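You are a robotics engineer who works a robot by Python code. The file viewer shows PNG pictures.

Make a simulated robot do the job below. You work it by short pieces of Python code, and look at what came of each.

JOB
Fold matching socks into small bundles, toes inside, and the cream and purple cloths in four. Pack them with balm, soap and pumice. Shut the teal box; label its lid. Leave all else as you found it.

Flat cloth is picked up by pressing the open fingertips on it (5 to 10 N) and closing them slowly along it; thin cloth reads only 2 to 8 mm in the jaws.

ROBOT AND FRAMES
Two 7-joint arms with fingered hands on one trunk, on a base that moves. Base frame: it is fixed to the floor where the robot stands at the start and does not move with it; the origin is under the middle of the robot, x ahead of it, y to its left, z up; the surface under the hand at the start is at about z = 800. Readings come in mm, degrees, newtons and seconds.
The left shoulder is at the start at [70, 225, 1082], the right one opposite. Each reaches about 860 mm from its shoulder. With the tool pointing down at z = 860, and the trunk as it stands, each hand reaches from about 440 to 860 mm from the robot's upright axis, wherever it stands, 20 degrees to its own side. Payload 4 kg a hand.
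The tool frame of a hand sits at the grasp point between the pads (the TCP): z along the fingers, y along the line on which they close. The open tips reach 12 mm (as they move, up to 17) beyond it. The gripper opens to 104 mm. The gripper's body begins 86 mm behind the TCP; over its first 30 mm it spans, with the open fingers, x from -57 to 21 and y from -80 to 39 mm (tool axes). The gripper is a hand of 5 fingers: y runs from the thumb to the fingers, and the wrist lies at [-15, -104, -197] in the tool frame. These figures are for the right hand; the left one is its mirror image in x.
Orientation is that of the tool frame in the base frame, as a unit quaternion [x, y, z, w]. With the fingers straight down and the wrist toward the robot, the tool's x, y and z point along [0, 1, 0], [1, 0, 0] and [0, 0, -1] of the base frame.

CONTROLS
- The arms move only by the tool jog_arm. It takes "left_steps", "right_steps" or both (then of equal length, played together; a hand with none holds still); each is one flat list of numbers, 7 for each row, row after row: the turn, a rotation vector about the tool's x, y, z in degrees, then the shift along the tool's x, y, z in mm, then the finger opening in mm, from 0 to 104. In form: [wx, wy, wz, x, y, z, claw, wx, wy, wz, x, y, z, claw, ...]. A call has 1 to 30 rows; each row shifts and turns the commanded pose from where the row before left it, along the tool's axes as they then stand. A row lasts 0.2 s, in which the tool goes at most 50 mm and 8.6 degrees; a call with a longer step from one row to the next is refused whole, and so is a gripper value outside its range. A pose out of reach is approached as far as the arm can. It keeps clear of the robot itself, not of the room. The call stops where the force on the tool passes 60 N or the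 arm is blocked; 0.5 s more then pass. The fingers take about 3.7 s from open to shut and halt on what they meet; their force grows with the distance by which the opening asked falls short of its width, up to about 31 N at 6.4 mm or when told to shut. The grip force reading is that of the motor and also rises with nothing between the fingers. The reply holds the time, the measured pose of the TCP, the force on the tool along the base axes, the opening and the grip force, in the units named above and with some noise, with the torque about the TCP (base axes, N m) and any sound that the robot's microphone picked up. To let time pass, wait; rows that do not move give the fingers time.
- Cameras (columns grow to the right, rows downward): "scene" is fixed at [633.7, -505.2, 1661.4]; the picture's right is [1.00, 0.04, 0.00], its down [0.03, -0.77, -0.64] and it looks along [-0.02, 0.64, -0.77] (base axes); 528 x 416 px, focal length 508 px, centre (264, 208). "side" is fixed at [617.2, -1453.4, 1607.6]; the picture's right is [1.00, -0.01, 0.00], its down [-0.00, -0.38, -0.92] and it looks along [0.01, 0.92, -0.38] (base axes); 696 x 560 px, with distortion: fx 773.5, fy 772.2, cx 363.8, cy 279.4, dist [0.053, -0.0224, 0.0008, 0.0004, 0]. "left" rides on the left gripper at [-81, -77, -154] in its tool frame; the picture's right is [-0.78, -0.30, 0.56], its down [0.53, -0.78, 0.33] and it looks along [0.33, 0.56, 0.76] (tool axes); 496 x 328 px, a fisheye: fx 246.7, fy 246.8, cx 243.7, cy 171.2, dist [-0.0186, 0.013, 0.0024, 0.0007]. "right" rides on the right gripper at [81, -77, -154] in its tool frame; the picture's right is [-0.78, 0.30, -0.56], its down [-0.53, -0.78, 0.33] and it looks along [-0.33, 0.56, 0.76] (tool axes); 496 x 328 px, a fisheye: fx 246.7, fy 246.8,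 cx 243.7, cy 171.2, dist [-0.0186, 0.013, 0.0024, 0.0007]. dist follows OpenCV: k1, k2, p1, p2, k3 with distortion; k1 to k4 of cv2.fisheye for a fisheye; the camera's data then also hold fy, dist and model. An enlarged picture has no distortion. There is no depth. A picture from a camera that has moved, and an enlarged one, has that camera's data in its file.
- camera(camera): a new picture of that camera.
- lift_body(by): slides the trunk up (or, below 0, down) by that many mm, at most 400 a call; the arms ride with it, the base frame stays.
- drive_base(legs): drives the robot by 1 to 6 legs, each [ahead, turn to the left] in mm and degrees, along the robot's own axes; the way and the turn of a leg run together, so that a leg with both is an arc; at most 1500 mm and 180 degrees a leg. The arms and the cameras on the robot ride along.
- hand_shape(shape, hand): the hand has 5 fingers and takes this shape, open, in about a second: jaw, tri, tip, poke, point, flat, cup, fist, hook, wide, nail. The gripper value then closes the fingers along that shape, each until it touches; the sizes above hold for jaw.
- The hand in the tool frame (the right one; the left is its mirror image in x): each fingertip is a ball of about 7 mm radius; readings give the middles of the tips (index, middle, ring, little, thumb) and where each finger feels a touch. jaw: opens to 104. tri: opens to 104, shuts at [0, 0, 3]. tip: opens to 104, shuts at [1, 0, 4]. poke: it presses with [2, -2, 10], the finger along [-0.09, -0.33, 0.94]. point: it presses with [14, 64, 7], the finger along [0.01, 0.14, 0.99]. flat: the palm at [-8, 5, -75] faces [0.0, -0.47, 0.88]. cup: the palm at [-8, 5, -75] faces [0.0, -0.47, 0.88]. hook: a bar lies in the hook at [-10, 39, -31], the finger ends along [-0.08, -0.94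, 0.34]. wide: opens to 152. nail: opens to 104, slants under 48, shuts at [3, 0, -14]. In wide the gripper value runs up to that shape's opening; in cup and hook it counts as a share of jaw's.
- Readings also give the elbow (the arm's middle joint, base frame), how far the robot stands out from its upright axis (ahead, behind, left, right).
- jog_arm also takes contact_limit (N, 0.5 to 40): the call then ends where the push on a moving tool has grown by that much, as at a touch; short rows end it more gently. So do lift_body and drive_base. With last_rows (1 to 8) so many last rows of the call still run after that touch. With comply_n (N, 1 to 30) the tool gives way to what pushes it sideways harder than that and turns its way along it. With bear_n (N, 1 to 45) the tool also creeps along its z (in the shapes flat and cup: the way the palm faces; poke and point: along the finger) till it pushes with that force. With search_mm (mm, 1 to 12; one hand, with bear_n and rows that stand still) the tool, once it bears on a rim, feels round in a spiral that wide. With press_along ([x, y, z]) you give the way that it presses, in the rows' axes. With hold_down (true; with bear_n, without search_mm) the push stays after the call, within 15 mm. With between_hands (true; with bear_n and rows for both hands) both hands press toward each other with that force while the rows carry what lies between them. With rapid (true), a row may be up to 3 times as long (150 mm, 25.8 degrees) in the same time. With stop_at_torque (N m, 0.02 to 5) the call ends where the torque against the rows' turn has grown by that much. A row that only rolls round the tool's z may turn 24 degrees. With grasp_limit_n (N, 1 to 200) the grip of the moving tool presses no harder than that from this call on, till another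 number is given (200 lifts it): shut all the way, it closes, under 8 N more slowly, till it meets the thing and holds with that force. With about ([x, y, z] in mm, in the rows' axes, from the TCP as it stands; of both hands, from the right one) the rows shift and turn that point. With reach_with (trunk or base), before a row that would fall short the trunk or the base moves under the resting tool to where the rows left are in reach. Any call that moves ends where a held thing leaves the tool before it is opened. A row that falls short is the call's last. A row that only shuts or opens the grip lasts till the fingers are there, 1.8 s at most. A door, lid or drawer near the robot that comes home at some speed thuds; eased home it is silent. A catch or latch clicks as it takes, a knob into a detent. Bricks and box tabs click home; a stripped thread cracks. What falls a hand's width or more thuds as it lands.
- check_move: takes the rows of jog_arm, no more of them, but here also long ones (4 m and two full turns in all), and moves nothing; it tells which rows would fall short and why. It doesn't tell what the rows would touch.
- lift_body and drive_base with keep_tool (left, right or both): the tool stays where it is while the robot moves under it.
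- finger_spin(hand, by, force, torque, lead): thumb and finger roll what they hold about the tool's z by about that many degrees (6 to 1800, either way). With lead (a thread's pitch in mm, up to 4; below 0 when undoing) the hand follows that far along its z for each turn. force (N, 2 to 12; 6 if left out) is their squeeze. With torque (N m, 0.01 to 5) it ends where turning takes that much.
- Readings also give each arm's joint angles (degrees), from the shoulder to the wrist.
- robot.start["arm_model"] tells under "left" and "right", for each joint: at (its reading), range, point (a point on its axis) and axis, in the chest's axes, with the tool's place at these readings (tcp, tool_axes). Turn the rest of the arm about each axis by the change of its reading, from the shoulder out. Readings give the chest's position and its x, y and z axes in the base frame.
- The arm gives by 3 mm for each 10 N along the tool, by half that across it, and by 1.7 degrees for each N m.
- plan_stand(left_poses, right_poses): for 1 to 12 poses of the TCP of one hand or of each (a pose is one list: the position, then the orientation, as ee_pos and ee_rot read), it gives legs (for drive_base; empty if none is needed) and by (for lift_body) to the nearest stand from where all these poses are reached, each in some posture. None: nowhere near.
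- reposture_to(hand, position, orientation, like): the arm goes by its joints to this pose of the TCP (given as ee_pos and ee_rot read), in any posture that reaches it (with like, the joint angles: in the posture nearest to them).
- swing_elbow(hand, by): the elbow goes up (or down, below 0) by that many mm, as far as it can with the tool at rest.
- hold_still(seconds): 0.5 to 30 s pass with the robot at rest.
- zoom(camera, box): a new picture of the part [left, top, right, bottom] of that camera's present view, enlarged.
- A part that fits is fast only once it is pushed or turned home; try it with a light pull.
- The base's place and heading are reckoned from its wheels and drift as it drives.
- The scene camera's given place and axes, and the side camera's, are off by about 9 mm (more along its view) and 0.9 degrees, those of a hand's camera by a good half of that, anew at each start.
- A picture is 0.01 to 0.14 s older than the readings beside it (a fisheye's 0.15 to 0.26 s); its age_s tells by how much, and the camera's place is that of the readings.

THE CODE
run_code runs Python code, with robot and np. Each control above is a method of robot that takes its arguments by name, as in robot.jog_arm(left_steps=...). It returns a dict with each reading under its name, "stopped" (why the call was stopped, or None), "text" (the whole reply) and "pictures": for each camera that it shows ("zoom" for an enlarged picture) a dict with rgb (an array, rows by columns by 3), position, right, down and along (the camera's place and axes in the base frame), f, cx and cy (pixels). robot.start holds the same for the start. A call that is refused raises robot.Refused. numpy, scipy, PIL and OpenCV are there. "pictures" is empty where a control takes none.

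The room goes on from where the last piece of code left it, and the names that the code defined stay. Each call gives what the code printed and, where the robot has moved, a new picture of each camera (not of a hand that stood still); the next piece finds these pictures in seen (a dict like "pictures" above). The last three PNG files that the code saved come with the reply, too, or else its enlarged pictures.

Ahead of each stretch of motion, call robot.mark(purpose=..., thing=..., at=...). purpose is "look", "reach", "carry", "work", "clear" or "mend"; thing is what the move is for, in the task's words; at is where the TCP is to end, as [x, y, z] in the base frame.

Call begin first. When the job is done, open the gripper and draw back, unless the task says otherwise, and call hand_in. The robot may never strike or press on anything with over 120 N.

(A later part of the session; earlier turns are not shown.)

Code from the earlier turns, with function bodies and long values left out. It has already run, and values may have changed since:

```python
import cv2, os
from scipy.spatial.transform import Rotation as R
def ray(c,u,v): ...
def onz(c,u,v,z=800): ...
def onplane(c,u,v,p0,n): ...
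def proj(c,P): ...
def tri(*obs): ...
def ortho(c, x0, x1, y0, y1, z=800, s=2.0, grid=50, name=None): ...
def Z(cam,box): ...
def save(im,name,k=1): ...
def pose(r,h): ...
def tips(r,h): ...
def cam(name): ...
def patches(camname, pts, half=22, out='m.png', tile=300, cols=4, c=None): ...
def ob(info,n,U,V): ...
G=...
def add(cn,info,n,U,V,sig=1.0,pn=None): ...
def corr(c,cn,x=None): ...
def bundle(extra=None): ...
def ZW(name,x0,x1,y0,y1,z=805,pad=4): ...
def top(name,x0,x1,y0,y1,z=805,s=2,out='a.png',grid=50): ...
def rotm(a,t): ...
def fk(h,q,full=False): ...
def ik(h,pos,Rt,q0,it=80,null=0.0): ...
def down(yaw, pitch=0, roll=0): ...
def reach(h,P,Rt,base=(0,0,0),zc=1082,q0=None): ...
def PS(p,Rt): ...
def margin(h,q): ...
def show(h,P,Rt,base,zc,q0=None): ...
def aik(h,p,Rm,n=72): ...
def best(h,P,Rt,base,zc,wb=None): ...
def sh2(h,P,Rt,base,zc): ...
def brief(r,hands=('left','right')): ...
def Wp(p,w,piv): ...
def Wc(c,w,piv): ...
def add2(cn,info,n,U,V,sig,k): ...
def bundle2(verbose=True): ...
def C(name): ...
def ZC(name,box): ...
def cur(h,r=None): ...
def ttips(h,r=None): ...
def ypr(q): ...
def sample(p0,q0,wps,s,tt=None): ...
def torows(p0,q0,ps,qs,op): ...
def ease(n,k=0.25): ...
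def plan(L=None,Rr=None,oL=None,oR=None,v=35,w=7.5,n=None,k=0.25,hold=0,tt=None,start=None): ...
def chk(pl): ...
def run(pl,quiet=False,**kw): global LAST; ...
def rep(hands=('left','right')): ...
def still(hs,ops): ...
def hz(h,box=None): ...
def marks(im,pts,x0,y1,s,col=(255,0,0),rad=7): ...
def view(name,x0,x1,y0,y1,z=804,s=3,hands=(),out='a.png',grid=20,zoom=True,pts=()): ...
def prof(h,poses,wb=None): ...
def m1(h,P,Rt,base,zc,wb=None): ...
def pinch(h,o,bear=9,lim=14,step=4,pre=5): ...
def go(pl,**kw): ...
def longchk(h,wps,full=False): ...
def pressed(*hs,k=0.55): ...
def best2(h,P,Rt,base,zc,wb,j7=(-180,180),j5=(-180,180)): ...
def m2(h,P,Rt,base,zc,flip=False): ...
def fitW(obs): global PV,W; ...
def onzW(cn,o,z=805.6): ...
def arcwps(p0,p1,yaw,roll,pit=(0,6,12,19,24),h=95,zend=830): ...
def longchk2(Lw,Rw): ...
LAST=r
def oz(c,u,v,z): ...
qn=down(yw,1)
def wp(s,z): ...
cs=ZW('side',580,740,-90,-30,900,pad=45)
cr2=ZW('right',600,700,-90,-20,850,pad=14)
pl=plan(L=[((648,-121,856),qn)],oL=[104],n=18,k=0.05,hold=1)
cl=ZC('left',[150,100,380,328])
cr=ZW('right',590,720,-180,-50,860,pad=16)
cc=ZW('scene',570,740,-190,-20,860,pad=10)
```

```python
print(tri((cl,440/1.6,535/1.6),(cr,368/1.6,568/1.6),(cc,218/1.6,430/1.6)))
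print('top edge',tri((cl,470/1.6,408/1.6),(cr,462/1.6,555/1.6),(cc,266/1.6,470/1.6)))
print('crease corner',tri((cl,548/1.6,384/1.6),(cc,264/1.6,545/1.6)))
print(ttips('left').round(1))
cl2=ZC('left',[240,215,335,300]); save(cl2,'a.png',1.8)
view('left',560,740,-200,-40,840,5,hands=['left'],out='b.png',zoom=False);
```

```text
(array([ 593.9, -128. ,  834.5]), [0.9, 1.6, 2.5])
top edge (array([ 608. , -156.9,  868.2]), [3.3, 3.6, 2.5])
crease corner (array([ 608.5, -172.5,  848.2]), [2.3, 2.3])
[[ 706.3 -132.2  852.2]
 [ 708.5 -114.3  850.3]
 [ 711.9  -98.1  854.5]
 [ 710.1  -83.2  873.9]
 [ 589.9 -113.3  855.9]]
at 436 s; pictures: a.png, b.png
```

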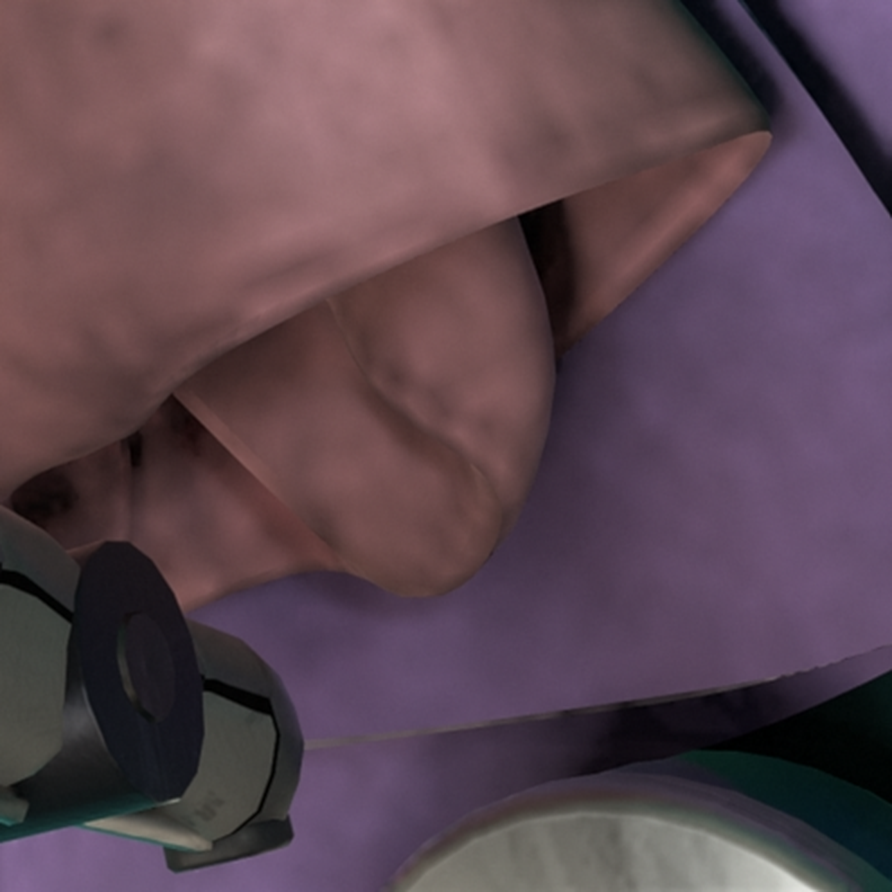

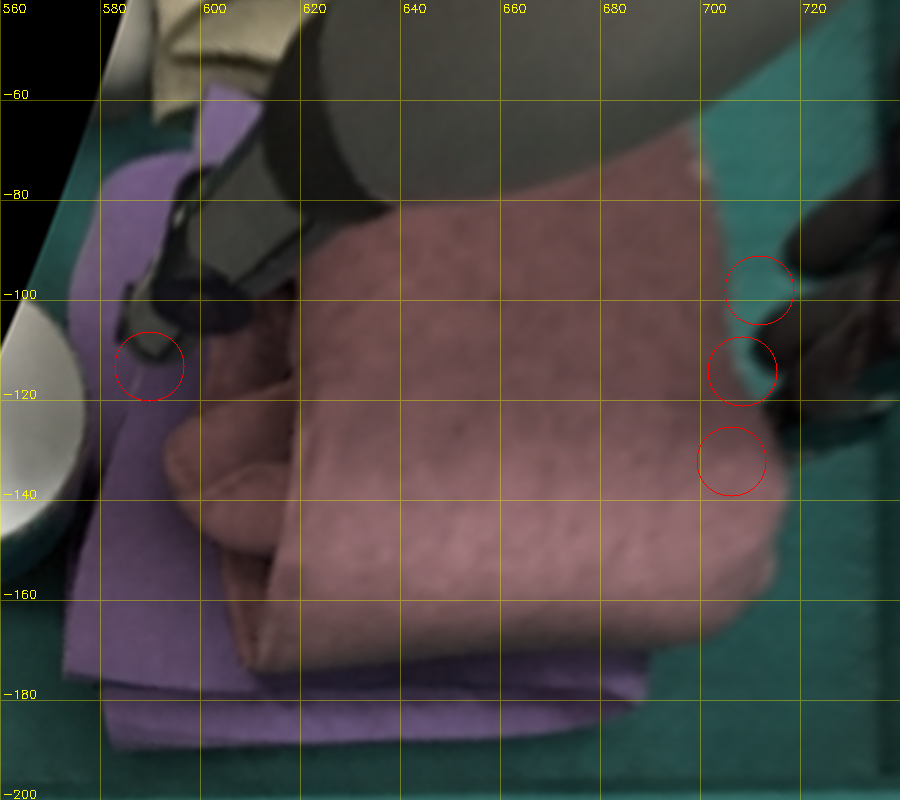

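```python
robot.mark(purpose='mend',thing='pink sock toe',at=[673,-139,846])
q5=down(-6,-5)
pl=plan(L=[((642,-130,854),down(-6,-2)),((644,-138,849),q5),((658,-139,846),q5),((674,-139,846),q5)],v=7,w=3,k=0.2)
go(pl); print(ttips('left').round(1))
cl=ZC('left',[150,100,380,328]); save(cl,'b.png',1.6)
cr=ZW('right',590,720,-180,-50,860,pad=16); save(cr,'c.png',1.6)
```

```text
t 438.9 stopped: None
  left [ 673.4 -139.8  845.9] ypr [-6.3 -4.9 -0.1] F [-0.7  1.4  0. ] open 96.5 grip 0.1 q [69, -18, -86, 27, 37, -48, 57] elb [328.0, 81.0, 1110.0]
    left joints allow a turn about the tool's z of : [30.0, 0.0]
[[ 730.7 -152.7  848.4]
 [ 733.2 -134.7  846.6]
 [ 735.7 -119.2  850. ]
 [ 732.6 -103.6  870.1]
 [ 614.7 -132.9  840. ]]
at 439 s; pictures: scene, left, side, b.png, c.png
```

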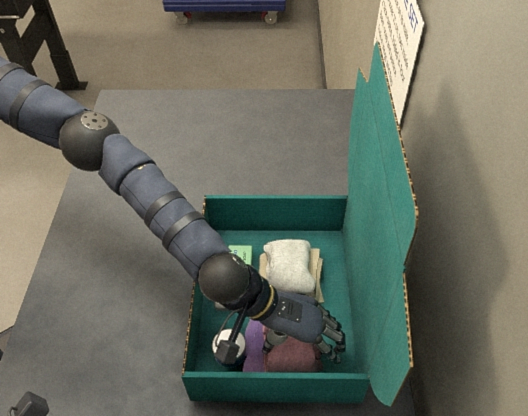

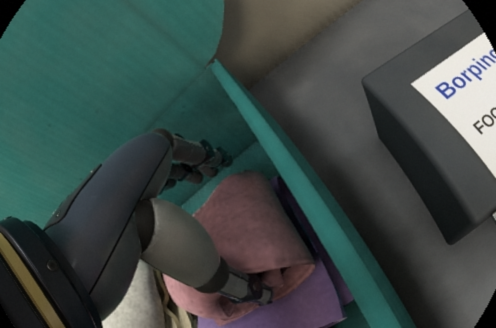

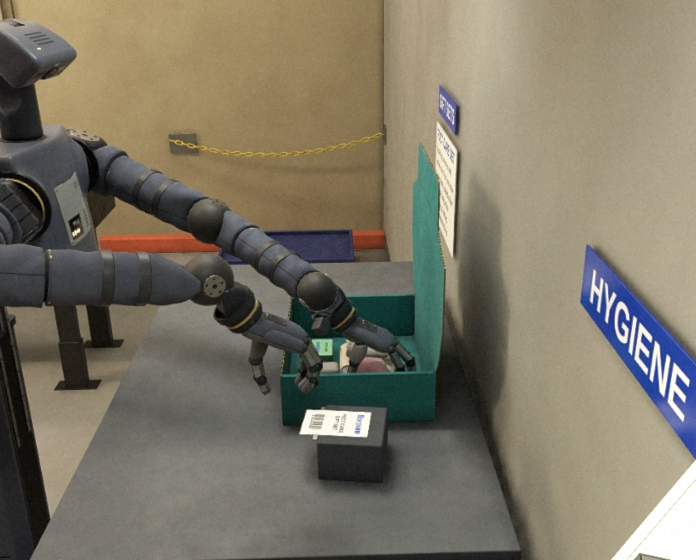

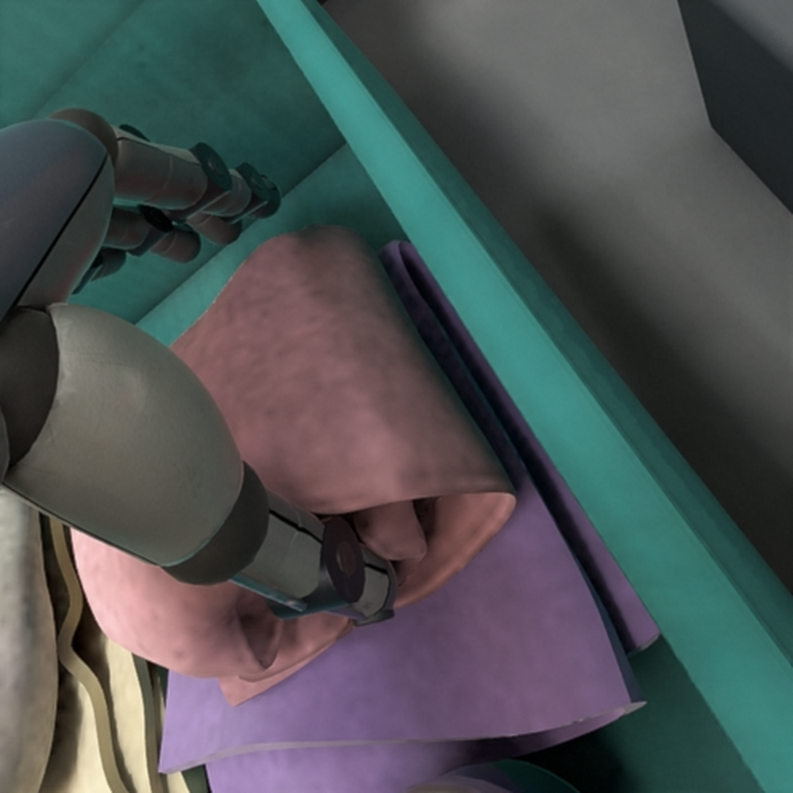

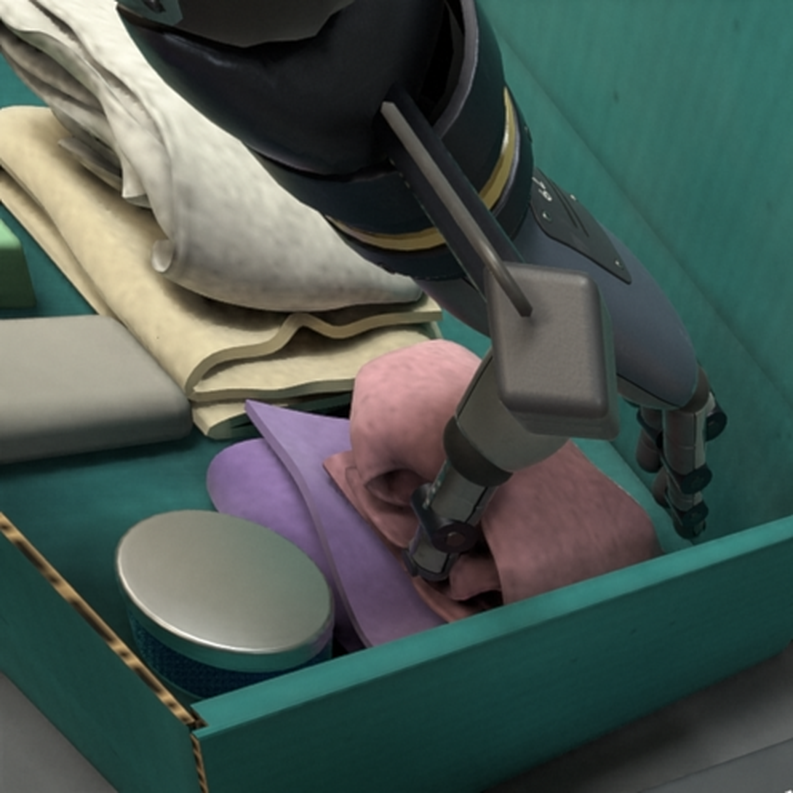

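```python
robot.mark(purpose='clear',thing='pink sock bundle',at=[620,-60,950])
pl=plan(L=[((658,-138,852),q5),((651,-132,885),q5),((625,-70,950),down(-8,-5))],v=14,k=0.2)
go(pl)
cl=ZW('left',570,740,-190,-30,850,pad=8); save(cl,'b.png',1.7)
cr=ZW('right',590,720,-180,-50,860,pad=16); save(cr,'c.png',1.6)
cc=ZW('scene',570,740,-190,-20,860,pad=10); save(cc,'a.png',1.6)
```

```text
t 442.6 stopped: None
  left [624.5 -69.7 950.5] ypr [-7.7 -5.1  0.1] F [ 0.2 -0.5 -0.6] open 96.5 grip 0.0 q [77, 8, -86, 75, 39, -69, 66] elb [361.0, 228.0, 1148.0]
    left joints allow a turn about the tool's z of : [90.0, -70.0]
at 444 s; pictures: scene, left, side, b.png, c.png, a.png
```

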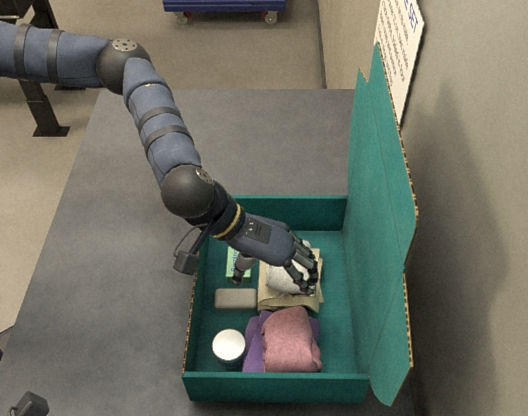

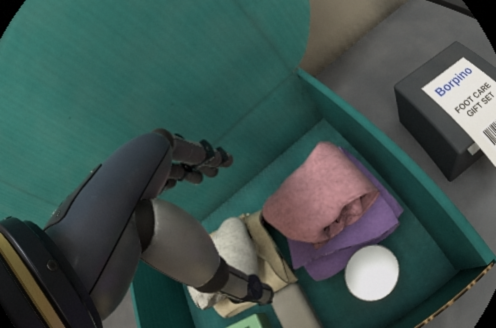

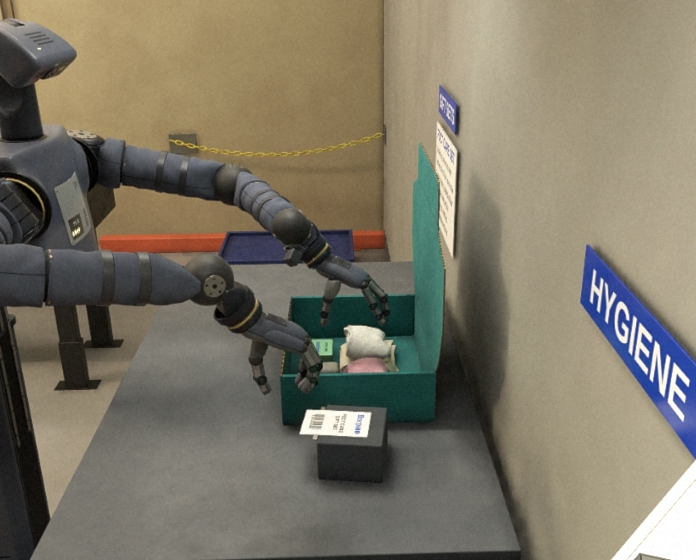

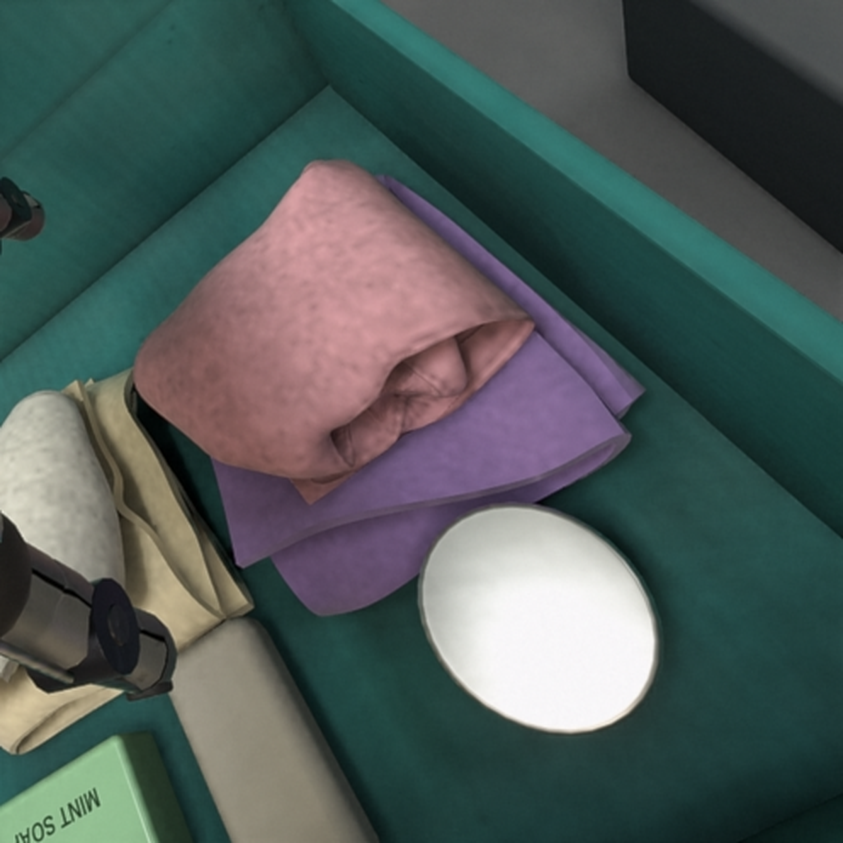

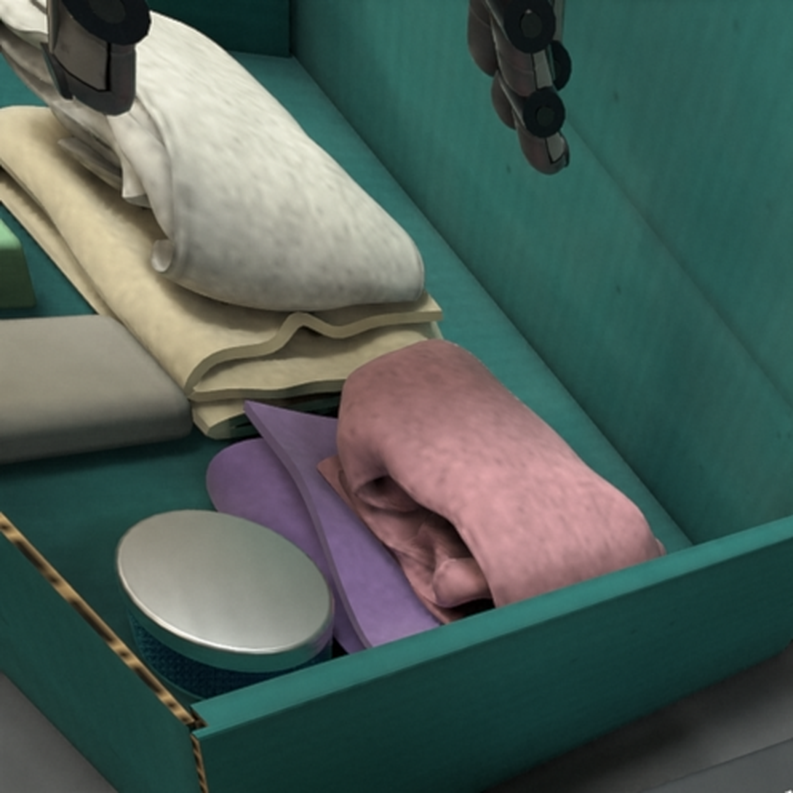

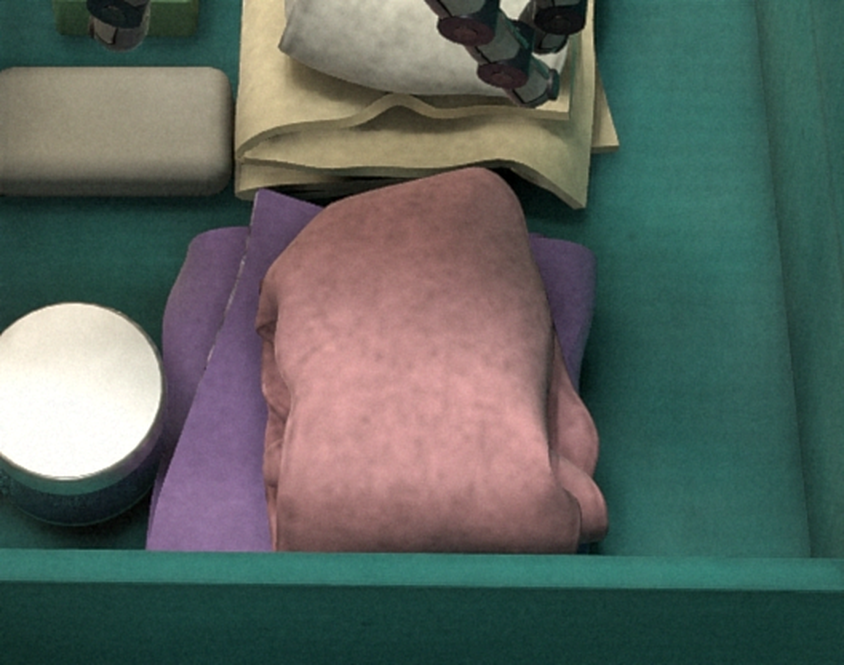

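```python
cS=C('scene'); cD=C('side')
a=ZC('scene',[330,30,440,230]); save(a,'a.png',2)
b=ZC('scene',[330,220,440,416]); save(b,'b.png',2)
c=ZC('side',[390,130,470,390]); save(c,'c.png',1.8)
print(a['rgb'].shape,c['rgb'].shape); print({k:np.round(v,1) for k,v in G.items()})
```

```text
(416, 528, 3) (562, 696, 3)
{'ibBL': array([766.4, 158.8, 802.2]), 'ibBR': array([ 767, -188,  803]), 'frb': array([ 490.2, -206.6,  802.5]), 'frt': array([ 489.3, -207. ,  905.4]), 'flt': array([483.4, 161.5, 905.4]), 'hR': array([ 773.5, -201.9,  905.4]), 'creamR': array([ 418.4, -115.3,  805.6]), 'creamL': array([427.3, 133.7, 805.7]), 'purpL': array([ 420.5, -154.6,  805.9]), 'purpR': array([ 433.5, -403. ,  805.7]), 'Lth': array([484.7, 249.4, 944.7]), 'Rth': array([ 436.4, -289.3,  949.6]), 'w2': array([665.5, 264.2, 805. ]), 'p2': array([514.2, 260.9, 805.1]), 'labA': array([ 539.9, -271.6,  875.3]), 'labB': array([ 530.9, -346.8,  875.3]), 'Lidx': array([601.6, 242.5, 943.4]), 'Ridx': array([ 554. , -282.9,  948.6]), 'hL': array([771, 165, 903]), 'wingRt': array([ 790, -290, 1170]), 'wingLt': array([ 780,  250, 1170]), 'cuffW2a': array([384. , 607.2, 806.1]), 'cuffW2b': array([458.4, 638.1, 804.5]), 'cuffW4a': array([690.2, 611.6, 806.8]), 'cuffW4b': array([763.6, 643.4, 805.4]), 'w2s2': array([355, 261, 805]), 'w2s2b': array([390.1, 235. , 804.5]), 'Lth1': array([441.1, 625.2, 944.8]), 'Lidx1': array([558.2, 624.4, 943.5]), 'Rth1': array([420.6,  85.5, 950.4]), 'creamNL': array([175. , 146. , 805.6]), 'creamNR': array([ 166. , -104. ,  805.6]), 'purpNL': array([ 174. , -165. ,  805.6]), 'purpNR': array([ 183. , -414. ,  805.6]), 'flb': array([484.4, 161.7, 802.5])}
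at 447 s; pictures: a.png, b.png, c.png
```

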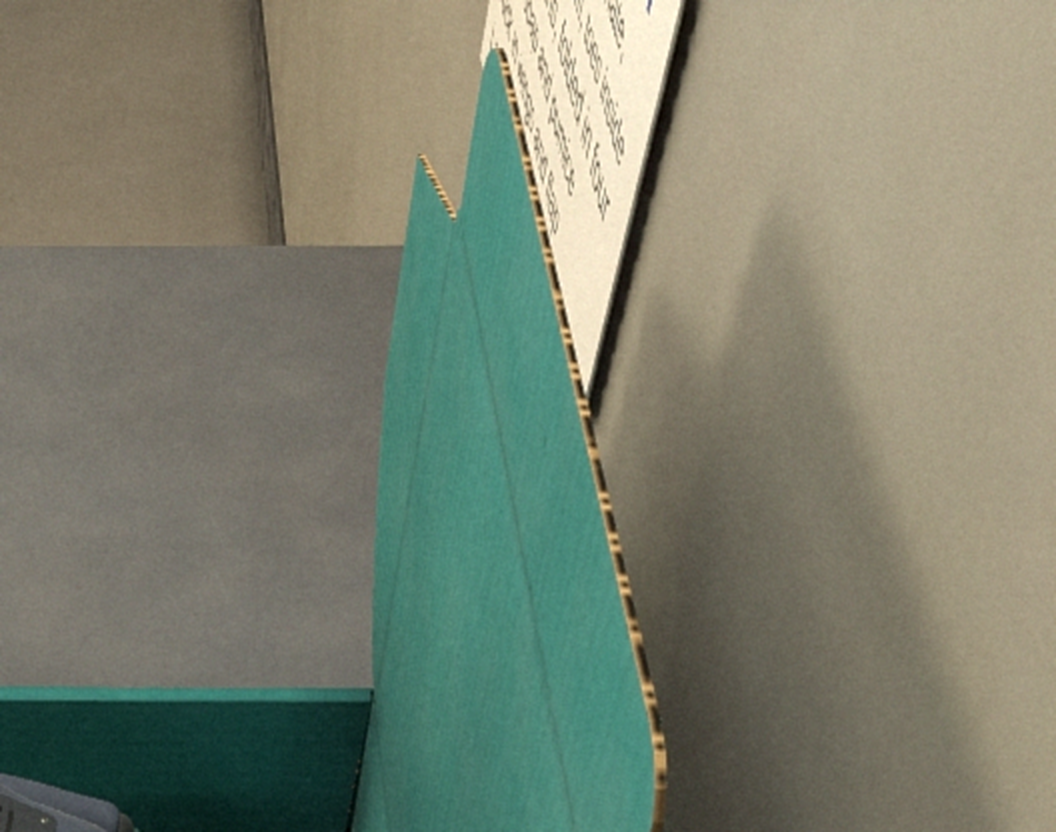

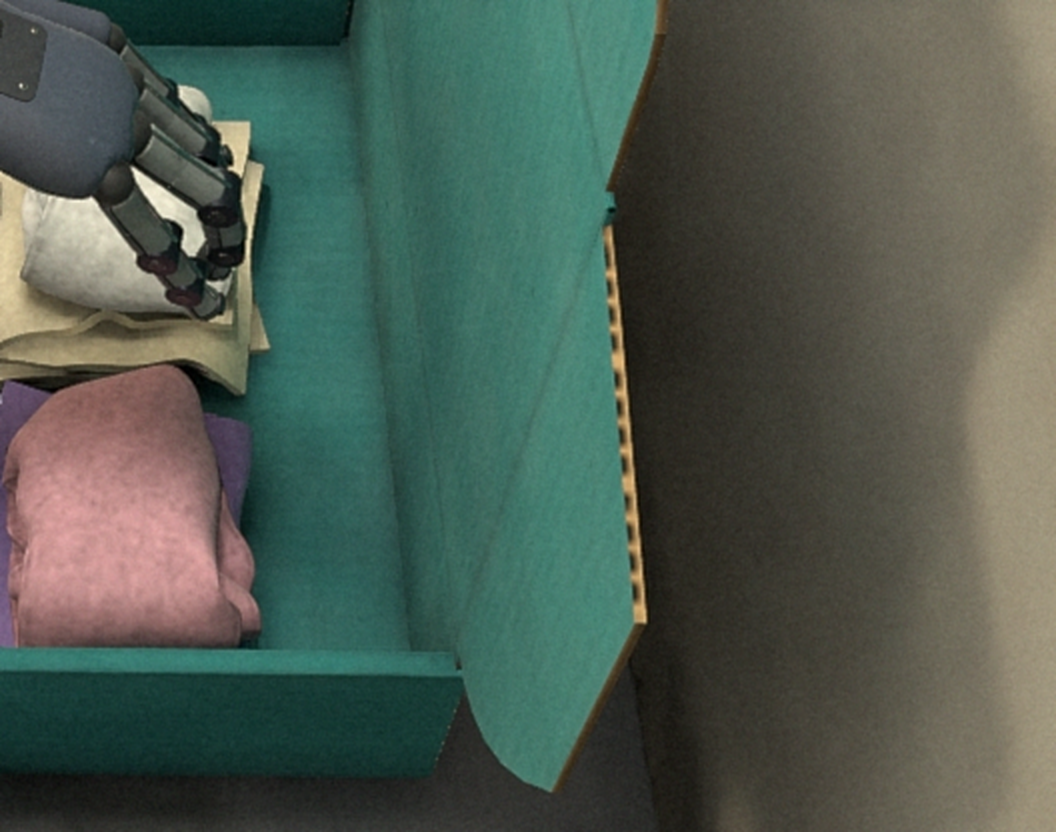

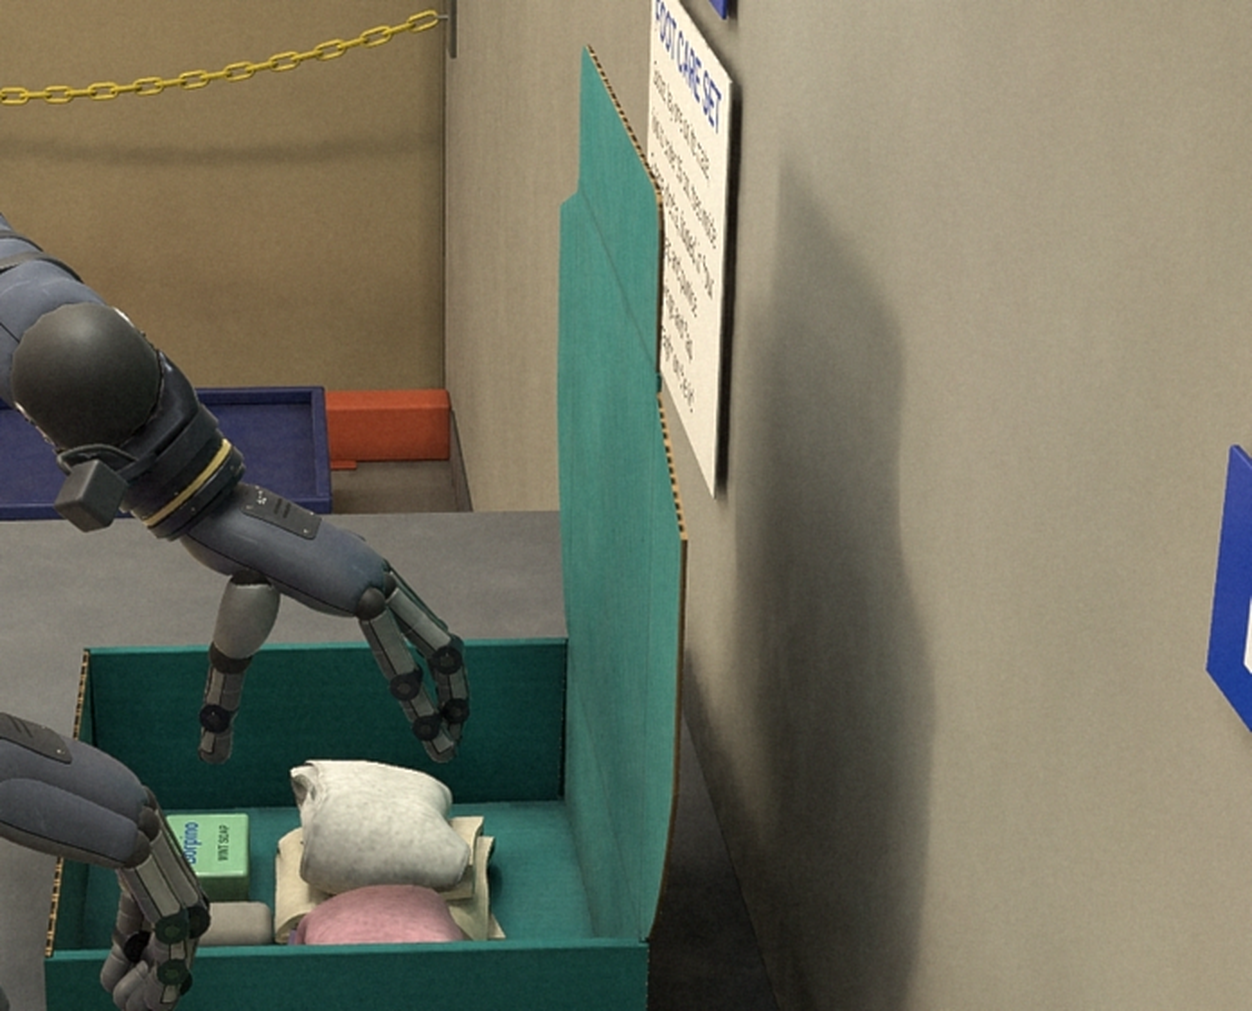

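```python
for nm,A,B in [('Lwing tip',(a,421,155),(562,203)),('Lwing root',(a,455,218),(578,193)),('flap TL',(a,500,48),(588,46)),('Rwing tip',(b,640,622),(684,540)),('Rwing root',(b,608,226),(660,394)),('flap root R',(b,610,190),(659,372)),('flap TR',(a,660,740),(659,200)),('Rwing low',(b,553,791),(680,770))]:
    print(nm,tri((A[0],A[1]/2,A[2]/2),(c,B[0]/1.8,B[1]/1.8)))
# lid plane pictures
def lidview(cam,y0,y1,z0,z1,s=2,x0=771.3,grid=20):
    ys=np.arange(y1,y0,-1/s); zs=np.arange(z1,z0,-1/s); Y,Zz=np.meshgrid(ys,zs); X=x0-Y*np.tan(np.radians(0.9))
    uv=proj(cam,np.c_[X.ravel(),Y.ravel(),Zz.ravel()]).reshape(*Y.shape,2).astype(np.float32)
    im=cv2.remap(cam['rgb'],uv[...,0],uv[...,1],cv2.INTER_CUBIC)
    for y in range(int(np.ceil(y0/grid))*grid,y1,grid): u=int((y1-y)*s); cv2.line(im,(u,0),(u,im.shape[0]),(200,200,0),1) if y%100==0 else cv2.line(im,(u,0),(u,8),(255,255,0),1); cv2.putText(im,str(y),(u+2,18),0,0.35,(255,255,0)) if y%40==0 else None
    for z in range(int(np.ceil(z0/grid))*grid,z1,grid): v=int((z1-z)*s); cv2.line(im,(0,v),(im.shape[1],v),(200,200,0),1) if z%100==0 else cv2.line(im,(0,v),(8,v),(255,255,0),1); cv2.putText(im,str(z),(10,v+4),0,0.35,(255,255,0))
    return im
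save(lidview(C('left'),-320,100,800,1150),'a.png')
cr=C('right'); save(lidview(cr,-320,100,800,1150),'b.png')
cw=ZW('scene',590,720,-30,130,860,pad=8); save(cw,'c.png',1.5)
```

```text
Lwing tip (array([ 765.1,  246.9, 1145.3]), [0.1, 0.1])
Lwing root (array([ 767.1,  166.1, 1172.9]), [0.3, 0.3])
flap TL (array([ 768.1,  141.3, 1259.9]), [0.2, 0.2])
Rwing tip (array([ 773.4, -282.6, 1143.8]), [0.3, 0.3])
Rwing root (array([ 772.7, -188.9, 1176.3]), [0.2, 0.2])
flap root R (array([ 772.5, -183.2, 1184.6]), [0.1, 0.1])
flap TR (array([ 773.2, -162.5, 1257.6]), [0.7, 0.7])
Rwing low (array([ 772.4, -287.8, 1039.2]), [2.0, 2.0])
at 450 s; pictures: a.png, b.png, c.png
```

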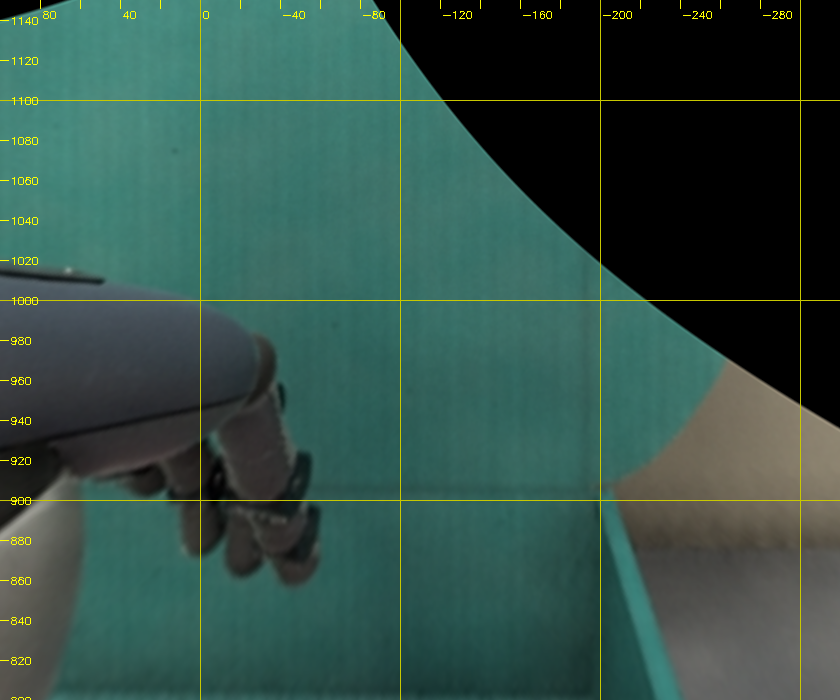

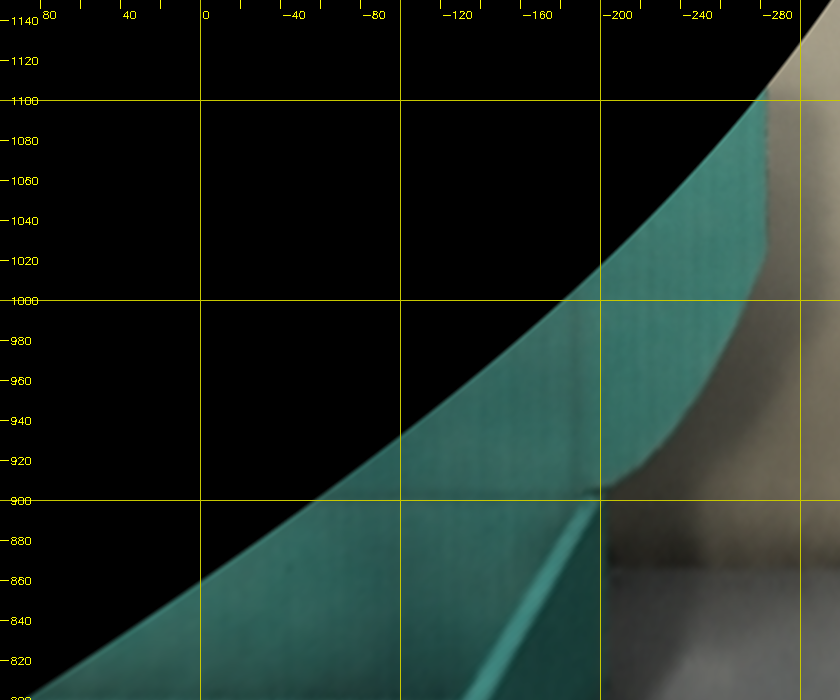

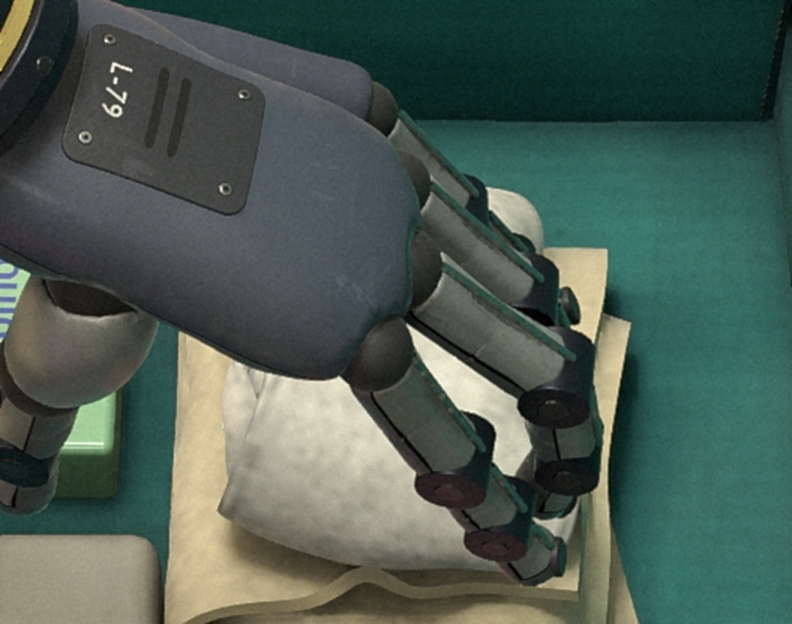

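```python
Hh=np.array([770.2,-17.8,905.]); th=np.radians(0.9); ex=np.array([-np.cos(th),-np.sin(th),0]); ey=np.array([-np.sin(th),np.cos(th),0]); ez=np.array([0,0,1.])
def lidax(phi):
    p=np.radians(phi); return ez*np.cos(p)+ex*np.sin(p), ex*np.cos(p)-ez*np.sin(p)
def wing(s,phi,al,w,l):
    eL,eN=lidax(phi); a=np.radians(al); ew=s*ey*np.cos(a)+eN*np.sin(a); no=-eN*np.cos(a)+s*ey*np.sin(a)
    return Hh+l*eL+s*170*ey+w*ew, ew, no, eL
def rpose(phi,al,w=71,l=215,gam=32,pit=0,lag=0,back=0):
    P=wing(-1,phi,al,w,l)[0]; _,ew,no,eL=wing(-1,phi,al-lag,w,l); g=np.radians(gam)
    z=-(eL*np.cos(g)+ew*np.sin(g)); y=no; Rt=R.from_matrix(np.c_[np.cross(y,z),y,z])*R.from_euler('x',pit,degrees=True)
    return P-Rt.apply([0,0,3+back]),Rt
seqR=[rpose(0,0,back=70),rpose(0,0)]+[rpose(p,a) for p,a in [(2,20),(4,45),(7,70),(10,95),(20,95),(30,95),(40,95),(52,95)]]+[rpose(52,95,back=60)]
prof('right',seqR); print(); prof('right',seqR,wb=0)
print(LAST['robot x, y, heading'],LAST['chest position'])
for j in robot.start['arm_model']['right']['joints'] if 'joints' in robot.start['arm_model']['right'] else []: print(j['range'])
```

```text
[ 774.6 -297.4 1181.9] [ 0.9  0.  32. ] None
[ 774.  -260.4 1122.5] [ 0.9  0.  32. ] None
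[ 741.5 -256.5 1121.5] [-19.1  -1.9  32.7] ([97, 41, -92, 65, -95, 46, -123], 'm', 49)
[ 707.3 -240.1 1118.4] [-44.2  -2.8  34.8] ([105, 43, -105, 86, -124, 58, -67], 'm', 40)
[ 679.1 -214.1 1112.6] [-69.2  -2.4  38.6] ([107, 33, -109, 92, -130, 82, -34], 'm', 33)
[ 663.8 -183.2 1106.7] [-94.    0.9  42. ] ([115, 14, -124, 82, -109, 90, -6], 'm', 23)
[ 630.4 -183.7 1084.7] [-93.8   1.7  51.9] ([114, 17, -126, 96, -119, 93, 12], 'm', 21)
[ 601.4 -184.1 1057.2] [-93.4   2.5  61.9] ([30, -4, -26, 105, 129, 98, -60], 'm', 17)
[ 577.6 -184.5 1025.2] [-92.9   3.2  71.9] ([21, 1, -32, 109, 124, 91, -45], 'm', 24)
[ 556.8 -184.8  981.9] [-92.2   3.9  83.9] ([15, 9, -39, 105, 116, 86, -22], 'm', 29)
[ 497.2 -183.   988.3] [-92.2   3.9  83.9] ([10, 14, -46, 116, 114, 94, -22], 'm', 21)

[ 774.6 -297.4 1181.9] [ 0.9  0.  32. ] None
[ 774.  -260.4 1122.5] [ 0.9  0.  32. ] None
[ 741.5 -256.5 1121.5] [-19.1  -1.9  32.7] ([90, 41, -79, 65, 77, -51, 56], 'm', 63)
[ 707.3 -240.1 1118.4] [-44.2  -2.8  34.8] ([96, 44, -91, 86, 51, -64, 108], 'm', 51)
[ 679.1 -214.1 1112.6] [-69.2  -2.4  38.6] ([103, 34, -103, 92, 47, -85, 144], 'm', 28)
[ 663.8 -183.2 1106.7] [-94.    0.9  42. ] ([52, -14, -13, 82, -50, -105, 101], 'm', 9)
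[ 630.4 -183.7 1084.7] [-93.8   1.7  51.9] ([41, -9, -20, 96, -50, -103, 109], 'm', 12)
[ 601.4 -184.1 1057.2] [-93.4   2.5  61.9] ([30, -4, -26, 105, -51, -98, 120], 'm', 17)
[ 577.6 -184.5 1025.2] [-92.9   3.2  71.9] ([21, 1, -32, 109, -56, -91, 135], 'm', 24)
[ 556.8 -184.8  981.9] [-92.2   3.9  83.9] ([12, 6, -36, 105, -67, -82, 157], 'm', 15)
[ 497.2 -183.   988.3] [-92.2   3.9  83.9] ([10, 14, -46, 116, -66, -94, 158], 'm', 14)
[-28.2, -24.4, 0.5] [-29.3, -24.7, 1219.0]
at 450 s; pictures: none, as the robot has not moved
```

```python
def sols(h,P,Rt,base,zc,wb):
    Rb=R.from_euler('z',base[2],degrees=True); o=np.array([base[0],base[1],zc])
    r=aik(h,Rb.inv().apply(np.array(P,float)-o),(Rb.inv()*Rt).as_matrix())
    if r is None: return np.zeros((0,13))
    A,_=r; s=1 if h=='left' else -1
    return A[(A[:,11]==0)&(A[:,9]+zc>900)&((s*A[:,8]>215)|(A[:,7]>230))&(A[:,12]==wb)&(A[:,10]>0)]
def dp(h,poses,base,zc,wb,step=35):
    S=[sols(h,P,Rt,base,zc,wb) for P,Rt in poses]
    if min(map(len,S))==0: return -1,[len(s) for s in S]
    V=S[0][:,10].copy(); bk=[]
    for a_,b_ in zip(S,S[1:]):
        ok=np.abs(a_[:,None,:7]-b_[None,:,:7]).max(2)<step
        M=np.where(ok,V[:,None],-1); bk.append(M.argmax(0)); V=np.minimum(M.max(0),b_[:,10])
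    i=V.argmax(); m=V[i]; path=[S[-1][i]]
    for s,k_ in zip(S[-2::-1],bk[::-1]): i=k_[i]; path.append(s[i])
    return m,np.round(np.array(path[::-1])[:,:7]).astype(int)
def seq(p0,p1,gam=32):
    out=[rpose(0,0,back=60,pit=p0,gam=gam)]
    for t in np.linspace(0,1,11): out.append(rpose(10*t,95*t,pit=p0+(p1-p0)*t,gam=gam))
    for p in np.linspace(16,52,7): out.append(rpose(p,95,pit=p1,gam=gam))
    out.append(rpose(52,95,pit=p1,back=60,gam=gam)); return out
for bx in (-24,40,100):
  for p0,p1 in [(0,0),(-15,15),(0,20)]:
    for wb in (0,1):
        m,path=dp('right',seq(p0,p1),(bx,-16,0.6),1221,wb); print(bx,p0,p1,wb,round(m), path[[0,11,-2]].tolist() if m>0 else '')
```

```text
-24 0 0 0 -1 
-24 0 0 1 -1 
-24 -15 15 0 11 [[99, 42, -92, 55, 106, -40, 23], [50, -10, -8, 91, -34, -104, 97], [11, 20, -39, 113, -53, -73, 160]]
-24 -15 15 1 -1 
-24 0 20 0 -1 
-24 0 20 1 -1 
40 0 0 0 6 [[101, 42, -88, 51, 113, -60, 16], [43, -17, -13, 98, -58, -109, 93], [19, 22, -58, 115, -58, -105, 165]]
40 0 0 1 -1 
40 -15 15 0 5 [[90, 54, -75, 77, 86, -46, 38], [43, -14, -8, 106, -41, -110, 89], [9, 28, -49, 123, -55, -84, 165]]
40 -15 15 1 -1 
40 0 20 0 7 [[101, 42, -88, 51, 113, -60, 16], [86, 38, -77, 108, 45, -103, 161], [3, 28, -42, 125, -54, -74, 163]]
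40 0 20 1 -1 
100 0 0 0 -1 
100 0 0 1 -1 
100 -15 15 0 -1 
100 -15 15 1 -1 
100 0 20 0 2 [[101, 54, -86, 73, 107, -58, 27], [36, -21, -5, 121, -45, -112, 79], [2, 36, -53, 132, -59, -85, 169]]
100 0 20 1 -1
at 450 s; pictures: none, as the robot has not moved
```

```python
def srot(s,pit=-28,rol=12):
    z=-s*ey; y=-ex; R0=R.from_matrix(np.c_[np.cross(y,z),y,z])
    return R.from_rotvec(-ex*np.radians(rol)*s)*R0*R.from_euler('x',pit,degrees=True)
print(srot(-1).apply([0,0,1]),srot(1).apply([0,0,1]))
def idx_t(s,o): return np.array([-6*s,o/2+7,3.5])
def spose(s,phi,al,w,l=172,o=38,gap=10,Rt=None,out=0):
    P,ew,no,eL=wing(s,phi,al,w,l); Rt=Rt or srot(s)
    return P+no*gap+s*ey*out-Rt.apply(idx_t(s,o)),Rt
def sweep(s,ph0,ph1,n=8,a1=97): return [spose(s,ph0+(ph1-ph0)*t,a1*t,71-12*t) for t in np.linspace(0,1,n+1)[1:]]
def oof(p): return 38+ (47/np.cos(np.radians(p))-47)/np.cos(np.radians(28))
def lower(s,ph0,ph1,n=7,a0=97,a1=102): return [spose(s,ph0+(ph1-ph0)*t,a0+(a1-a0)*t,59,o=oof(ph0+(ph1-ph0)*t)) for t in np.linspace(0,1,n+1)[1:]]
def slerpw(p0,q0,p1,q1,n):
    from scipy.spatial.transform import Slerp
    sl=Slerp([0,1],R.concatenate([q0,q1])); return [(np.array(p0)+(np.array(p1)-p0)*t,sl(t)) for t in np.linspace(0,1,n+1)[1:]]
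base=(-24,-16,0.6)
for s,h in ((-1,'right'),(1,'left')):
    pre=spose(s,0,0,71,gap=18,out=75)
    sq=[cur(h)]+slerpw(*cur(h),*pre,8)+[spose(s,0,0,71,gap=18)]+sweep(s,0,4)+lower(s,4,52)
    for wb in (0,1):
        m,path=dp(h,sq,base,1221,wb); print(h,wb,round(m),path[[0,8,17,-1]].tolist() if m>0 else path)
        m,path=dp(h,sq[8:],base,1221,wb); print('   from pre',round(m),path[[0,9,-1]].tolist() if m>0 else path)
    longchk(h,sq[1:])
```

```text
[ 0.5  0.9 -0.2] [ 0.5 -0.9 -0.2]
right 0 39 [[87, 80, -90, 104, 84, -50, 7], [54, 38, -34, 51, 122, -28, 6], [44, 47, -48, 92, 23, -13, 117], [10, 43, -30, 105, -12, -9, 133]]
   from pre 39 [[51, 34, -24, 51, 110, -32, 10], [44, 47, -48, 92, 23, -13, 117], [10, 43, -30, 105, -12, -9, 133]]
right 1 -1 [[  28   30   16  104 -137  104  161]
 [  35   21   22   97 -142  105  159]
 [  40   16   27   90 -144  103  162]
 [  46   10   36   83 -150  102  161]
 [  51    6   42   77 -152   97  163]
 [  52    7   42   71 -146   89  170]
 [  43   28    5   65 -108   60 -170]
 [  46   26    2   58 -102   52 -168]
 [  49   24    0   51  -95   43 -168]
 [  45   16    2   61 -110   41 -157]
 [  40   16    4   70 -113   42 -153]
 [  37   15    5   75 -116   43 -150]
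 [  34   15    6   79 -118   44 -147]
 [  32   14    6   83 -120   45 -145]
 [  30   12    6   86 -123   45 -143]
 [  29   11    6   89 -125   45 -141]
 [  28   10    6   91 -127   45 -140]
 [  27    8    5   92 -129   45 -139]
 [  23    8    6   96 -129   45 -139]
 [  19    8    6   99 -129   45 -139]
 [  16    7    7  102 -128   44 -141]
 [  12    7    7  104 -126   43 -143]
 [  99   46 -146  105  127   53   52]
 [  96   46 -146  105  125   55   51]
 [  92   46 -145  105  124   58   50]]
   from pre 34 [[81, 46, -104, 51, 41, 24, 132], [86, 52, -110, 92, 130, 24, 40], [67, 58, -109, 105, 119, 41, 36]]
right every row is in reach

left 0 31 [[79, 8, -89, 75, 41, -68, 68], [46, 22, 2, 56, 79, -42, 17], [27, 9, 0, 93, 47, -42, 48], [1, 15, -5, 106, 53, -25, 43]]
   from pre 37 [[48, 33, -22, 56, 101, -30, 17], [31, 30, -23, 93, 42, -26, 77], [1, 15, -5, 106, 53, -25, 43]]
left 1 10 [[85, 7, -97, 75, -134, 63, -107], [47, 28, -12, 56, -88, 35, -162], [27, 6, 4, 93, -134, 44, -136], [1, 15, -5, 106, -127, 25, -137]]
   from pre 28 [[81, 47, -102, 56, 47, 20, 124], [90, 49, -116, 93, 135, 29, 37], [22, 50, -50, 106, 134, 20, -4]]
left every row is in reach
at 452 s; pictures: scene, side
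```

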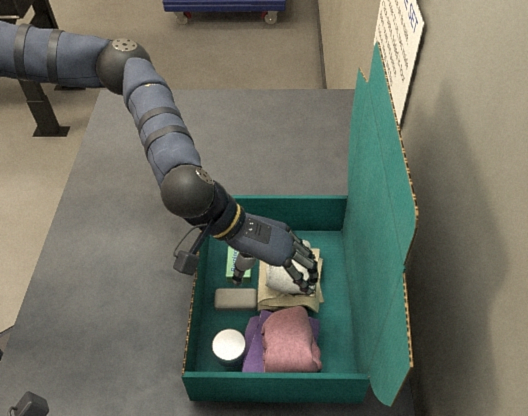

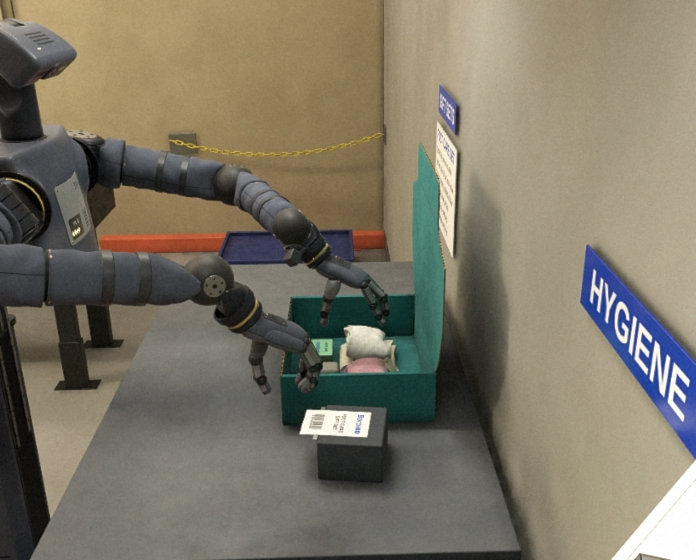

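```python
preR=spose(-1,0,0,71,gap=18,out=62); preL=spose(1,0,0,71,gap=26,out=62)
print(preR[0],preL[0])
qL=[x[1] for x in slerpw(*cur('left'),*preL,4)]; qR=[x[1] for x in slerpw(*cur('right'),*preR,4)]
Lw=[((600,60,1000),qL[0]),((610,220,1050),qL[1]),((680,305,1072),qL[2]),preL]
Rw=[((570,-390,1025),qR[0]),((640,-375,1050),qR[1]),((715,-348,1066),qR[2]),preR]
robot.mark(purpose='reach',thing='box wings',at=preR[0].round().tolist())
pl=plan(L=Lw,Rr=Rw,oL=[80,55,40,38],oR=38,v=34,w=6)
go(pl)
cw=ZW('scene',590,720,-30,130,860,pad=8); save(cw,'c.png',1.5)
cs=ZW('side',590,720,-30,130,860,pad=8); save(cs,'b.png',1.2)
a=ZC('side',[370,150,490,400]); save(a,'a.png',1.5)
```

```text
[ 768.2 -313.2 1069.2] [ 767.   277.5 1069.2]
right hand would fall short: row 6 (row 6: joint 7 at its end (1 is at the shoulder); short by 14.0 mm and 5.0 degrees; another posture of the arm reaches the last pose; with reach_with the robot looks for a place from which the rows are in reach)
left 
Traceback (most recent call last):
  File "code138", line 8, in <module>
    go(pl)
    ~~^^^^
  File "code38", line 11, in go
    print(t.split('fingertips at the last')[0]); raise Exception('not in reach')
                                                 ^^^^^^^^^^^^^^^^^^^^^^^^^^^^^^^
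Exception: not in reach
at 452 s; pictures: scene, side
```

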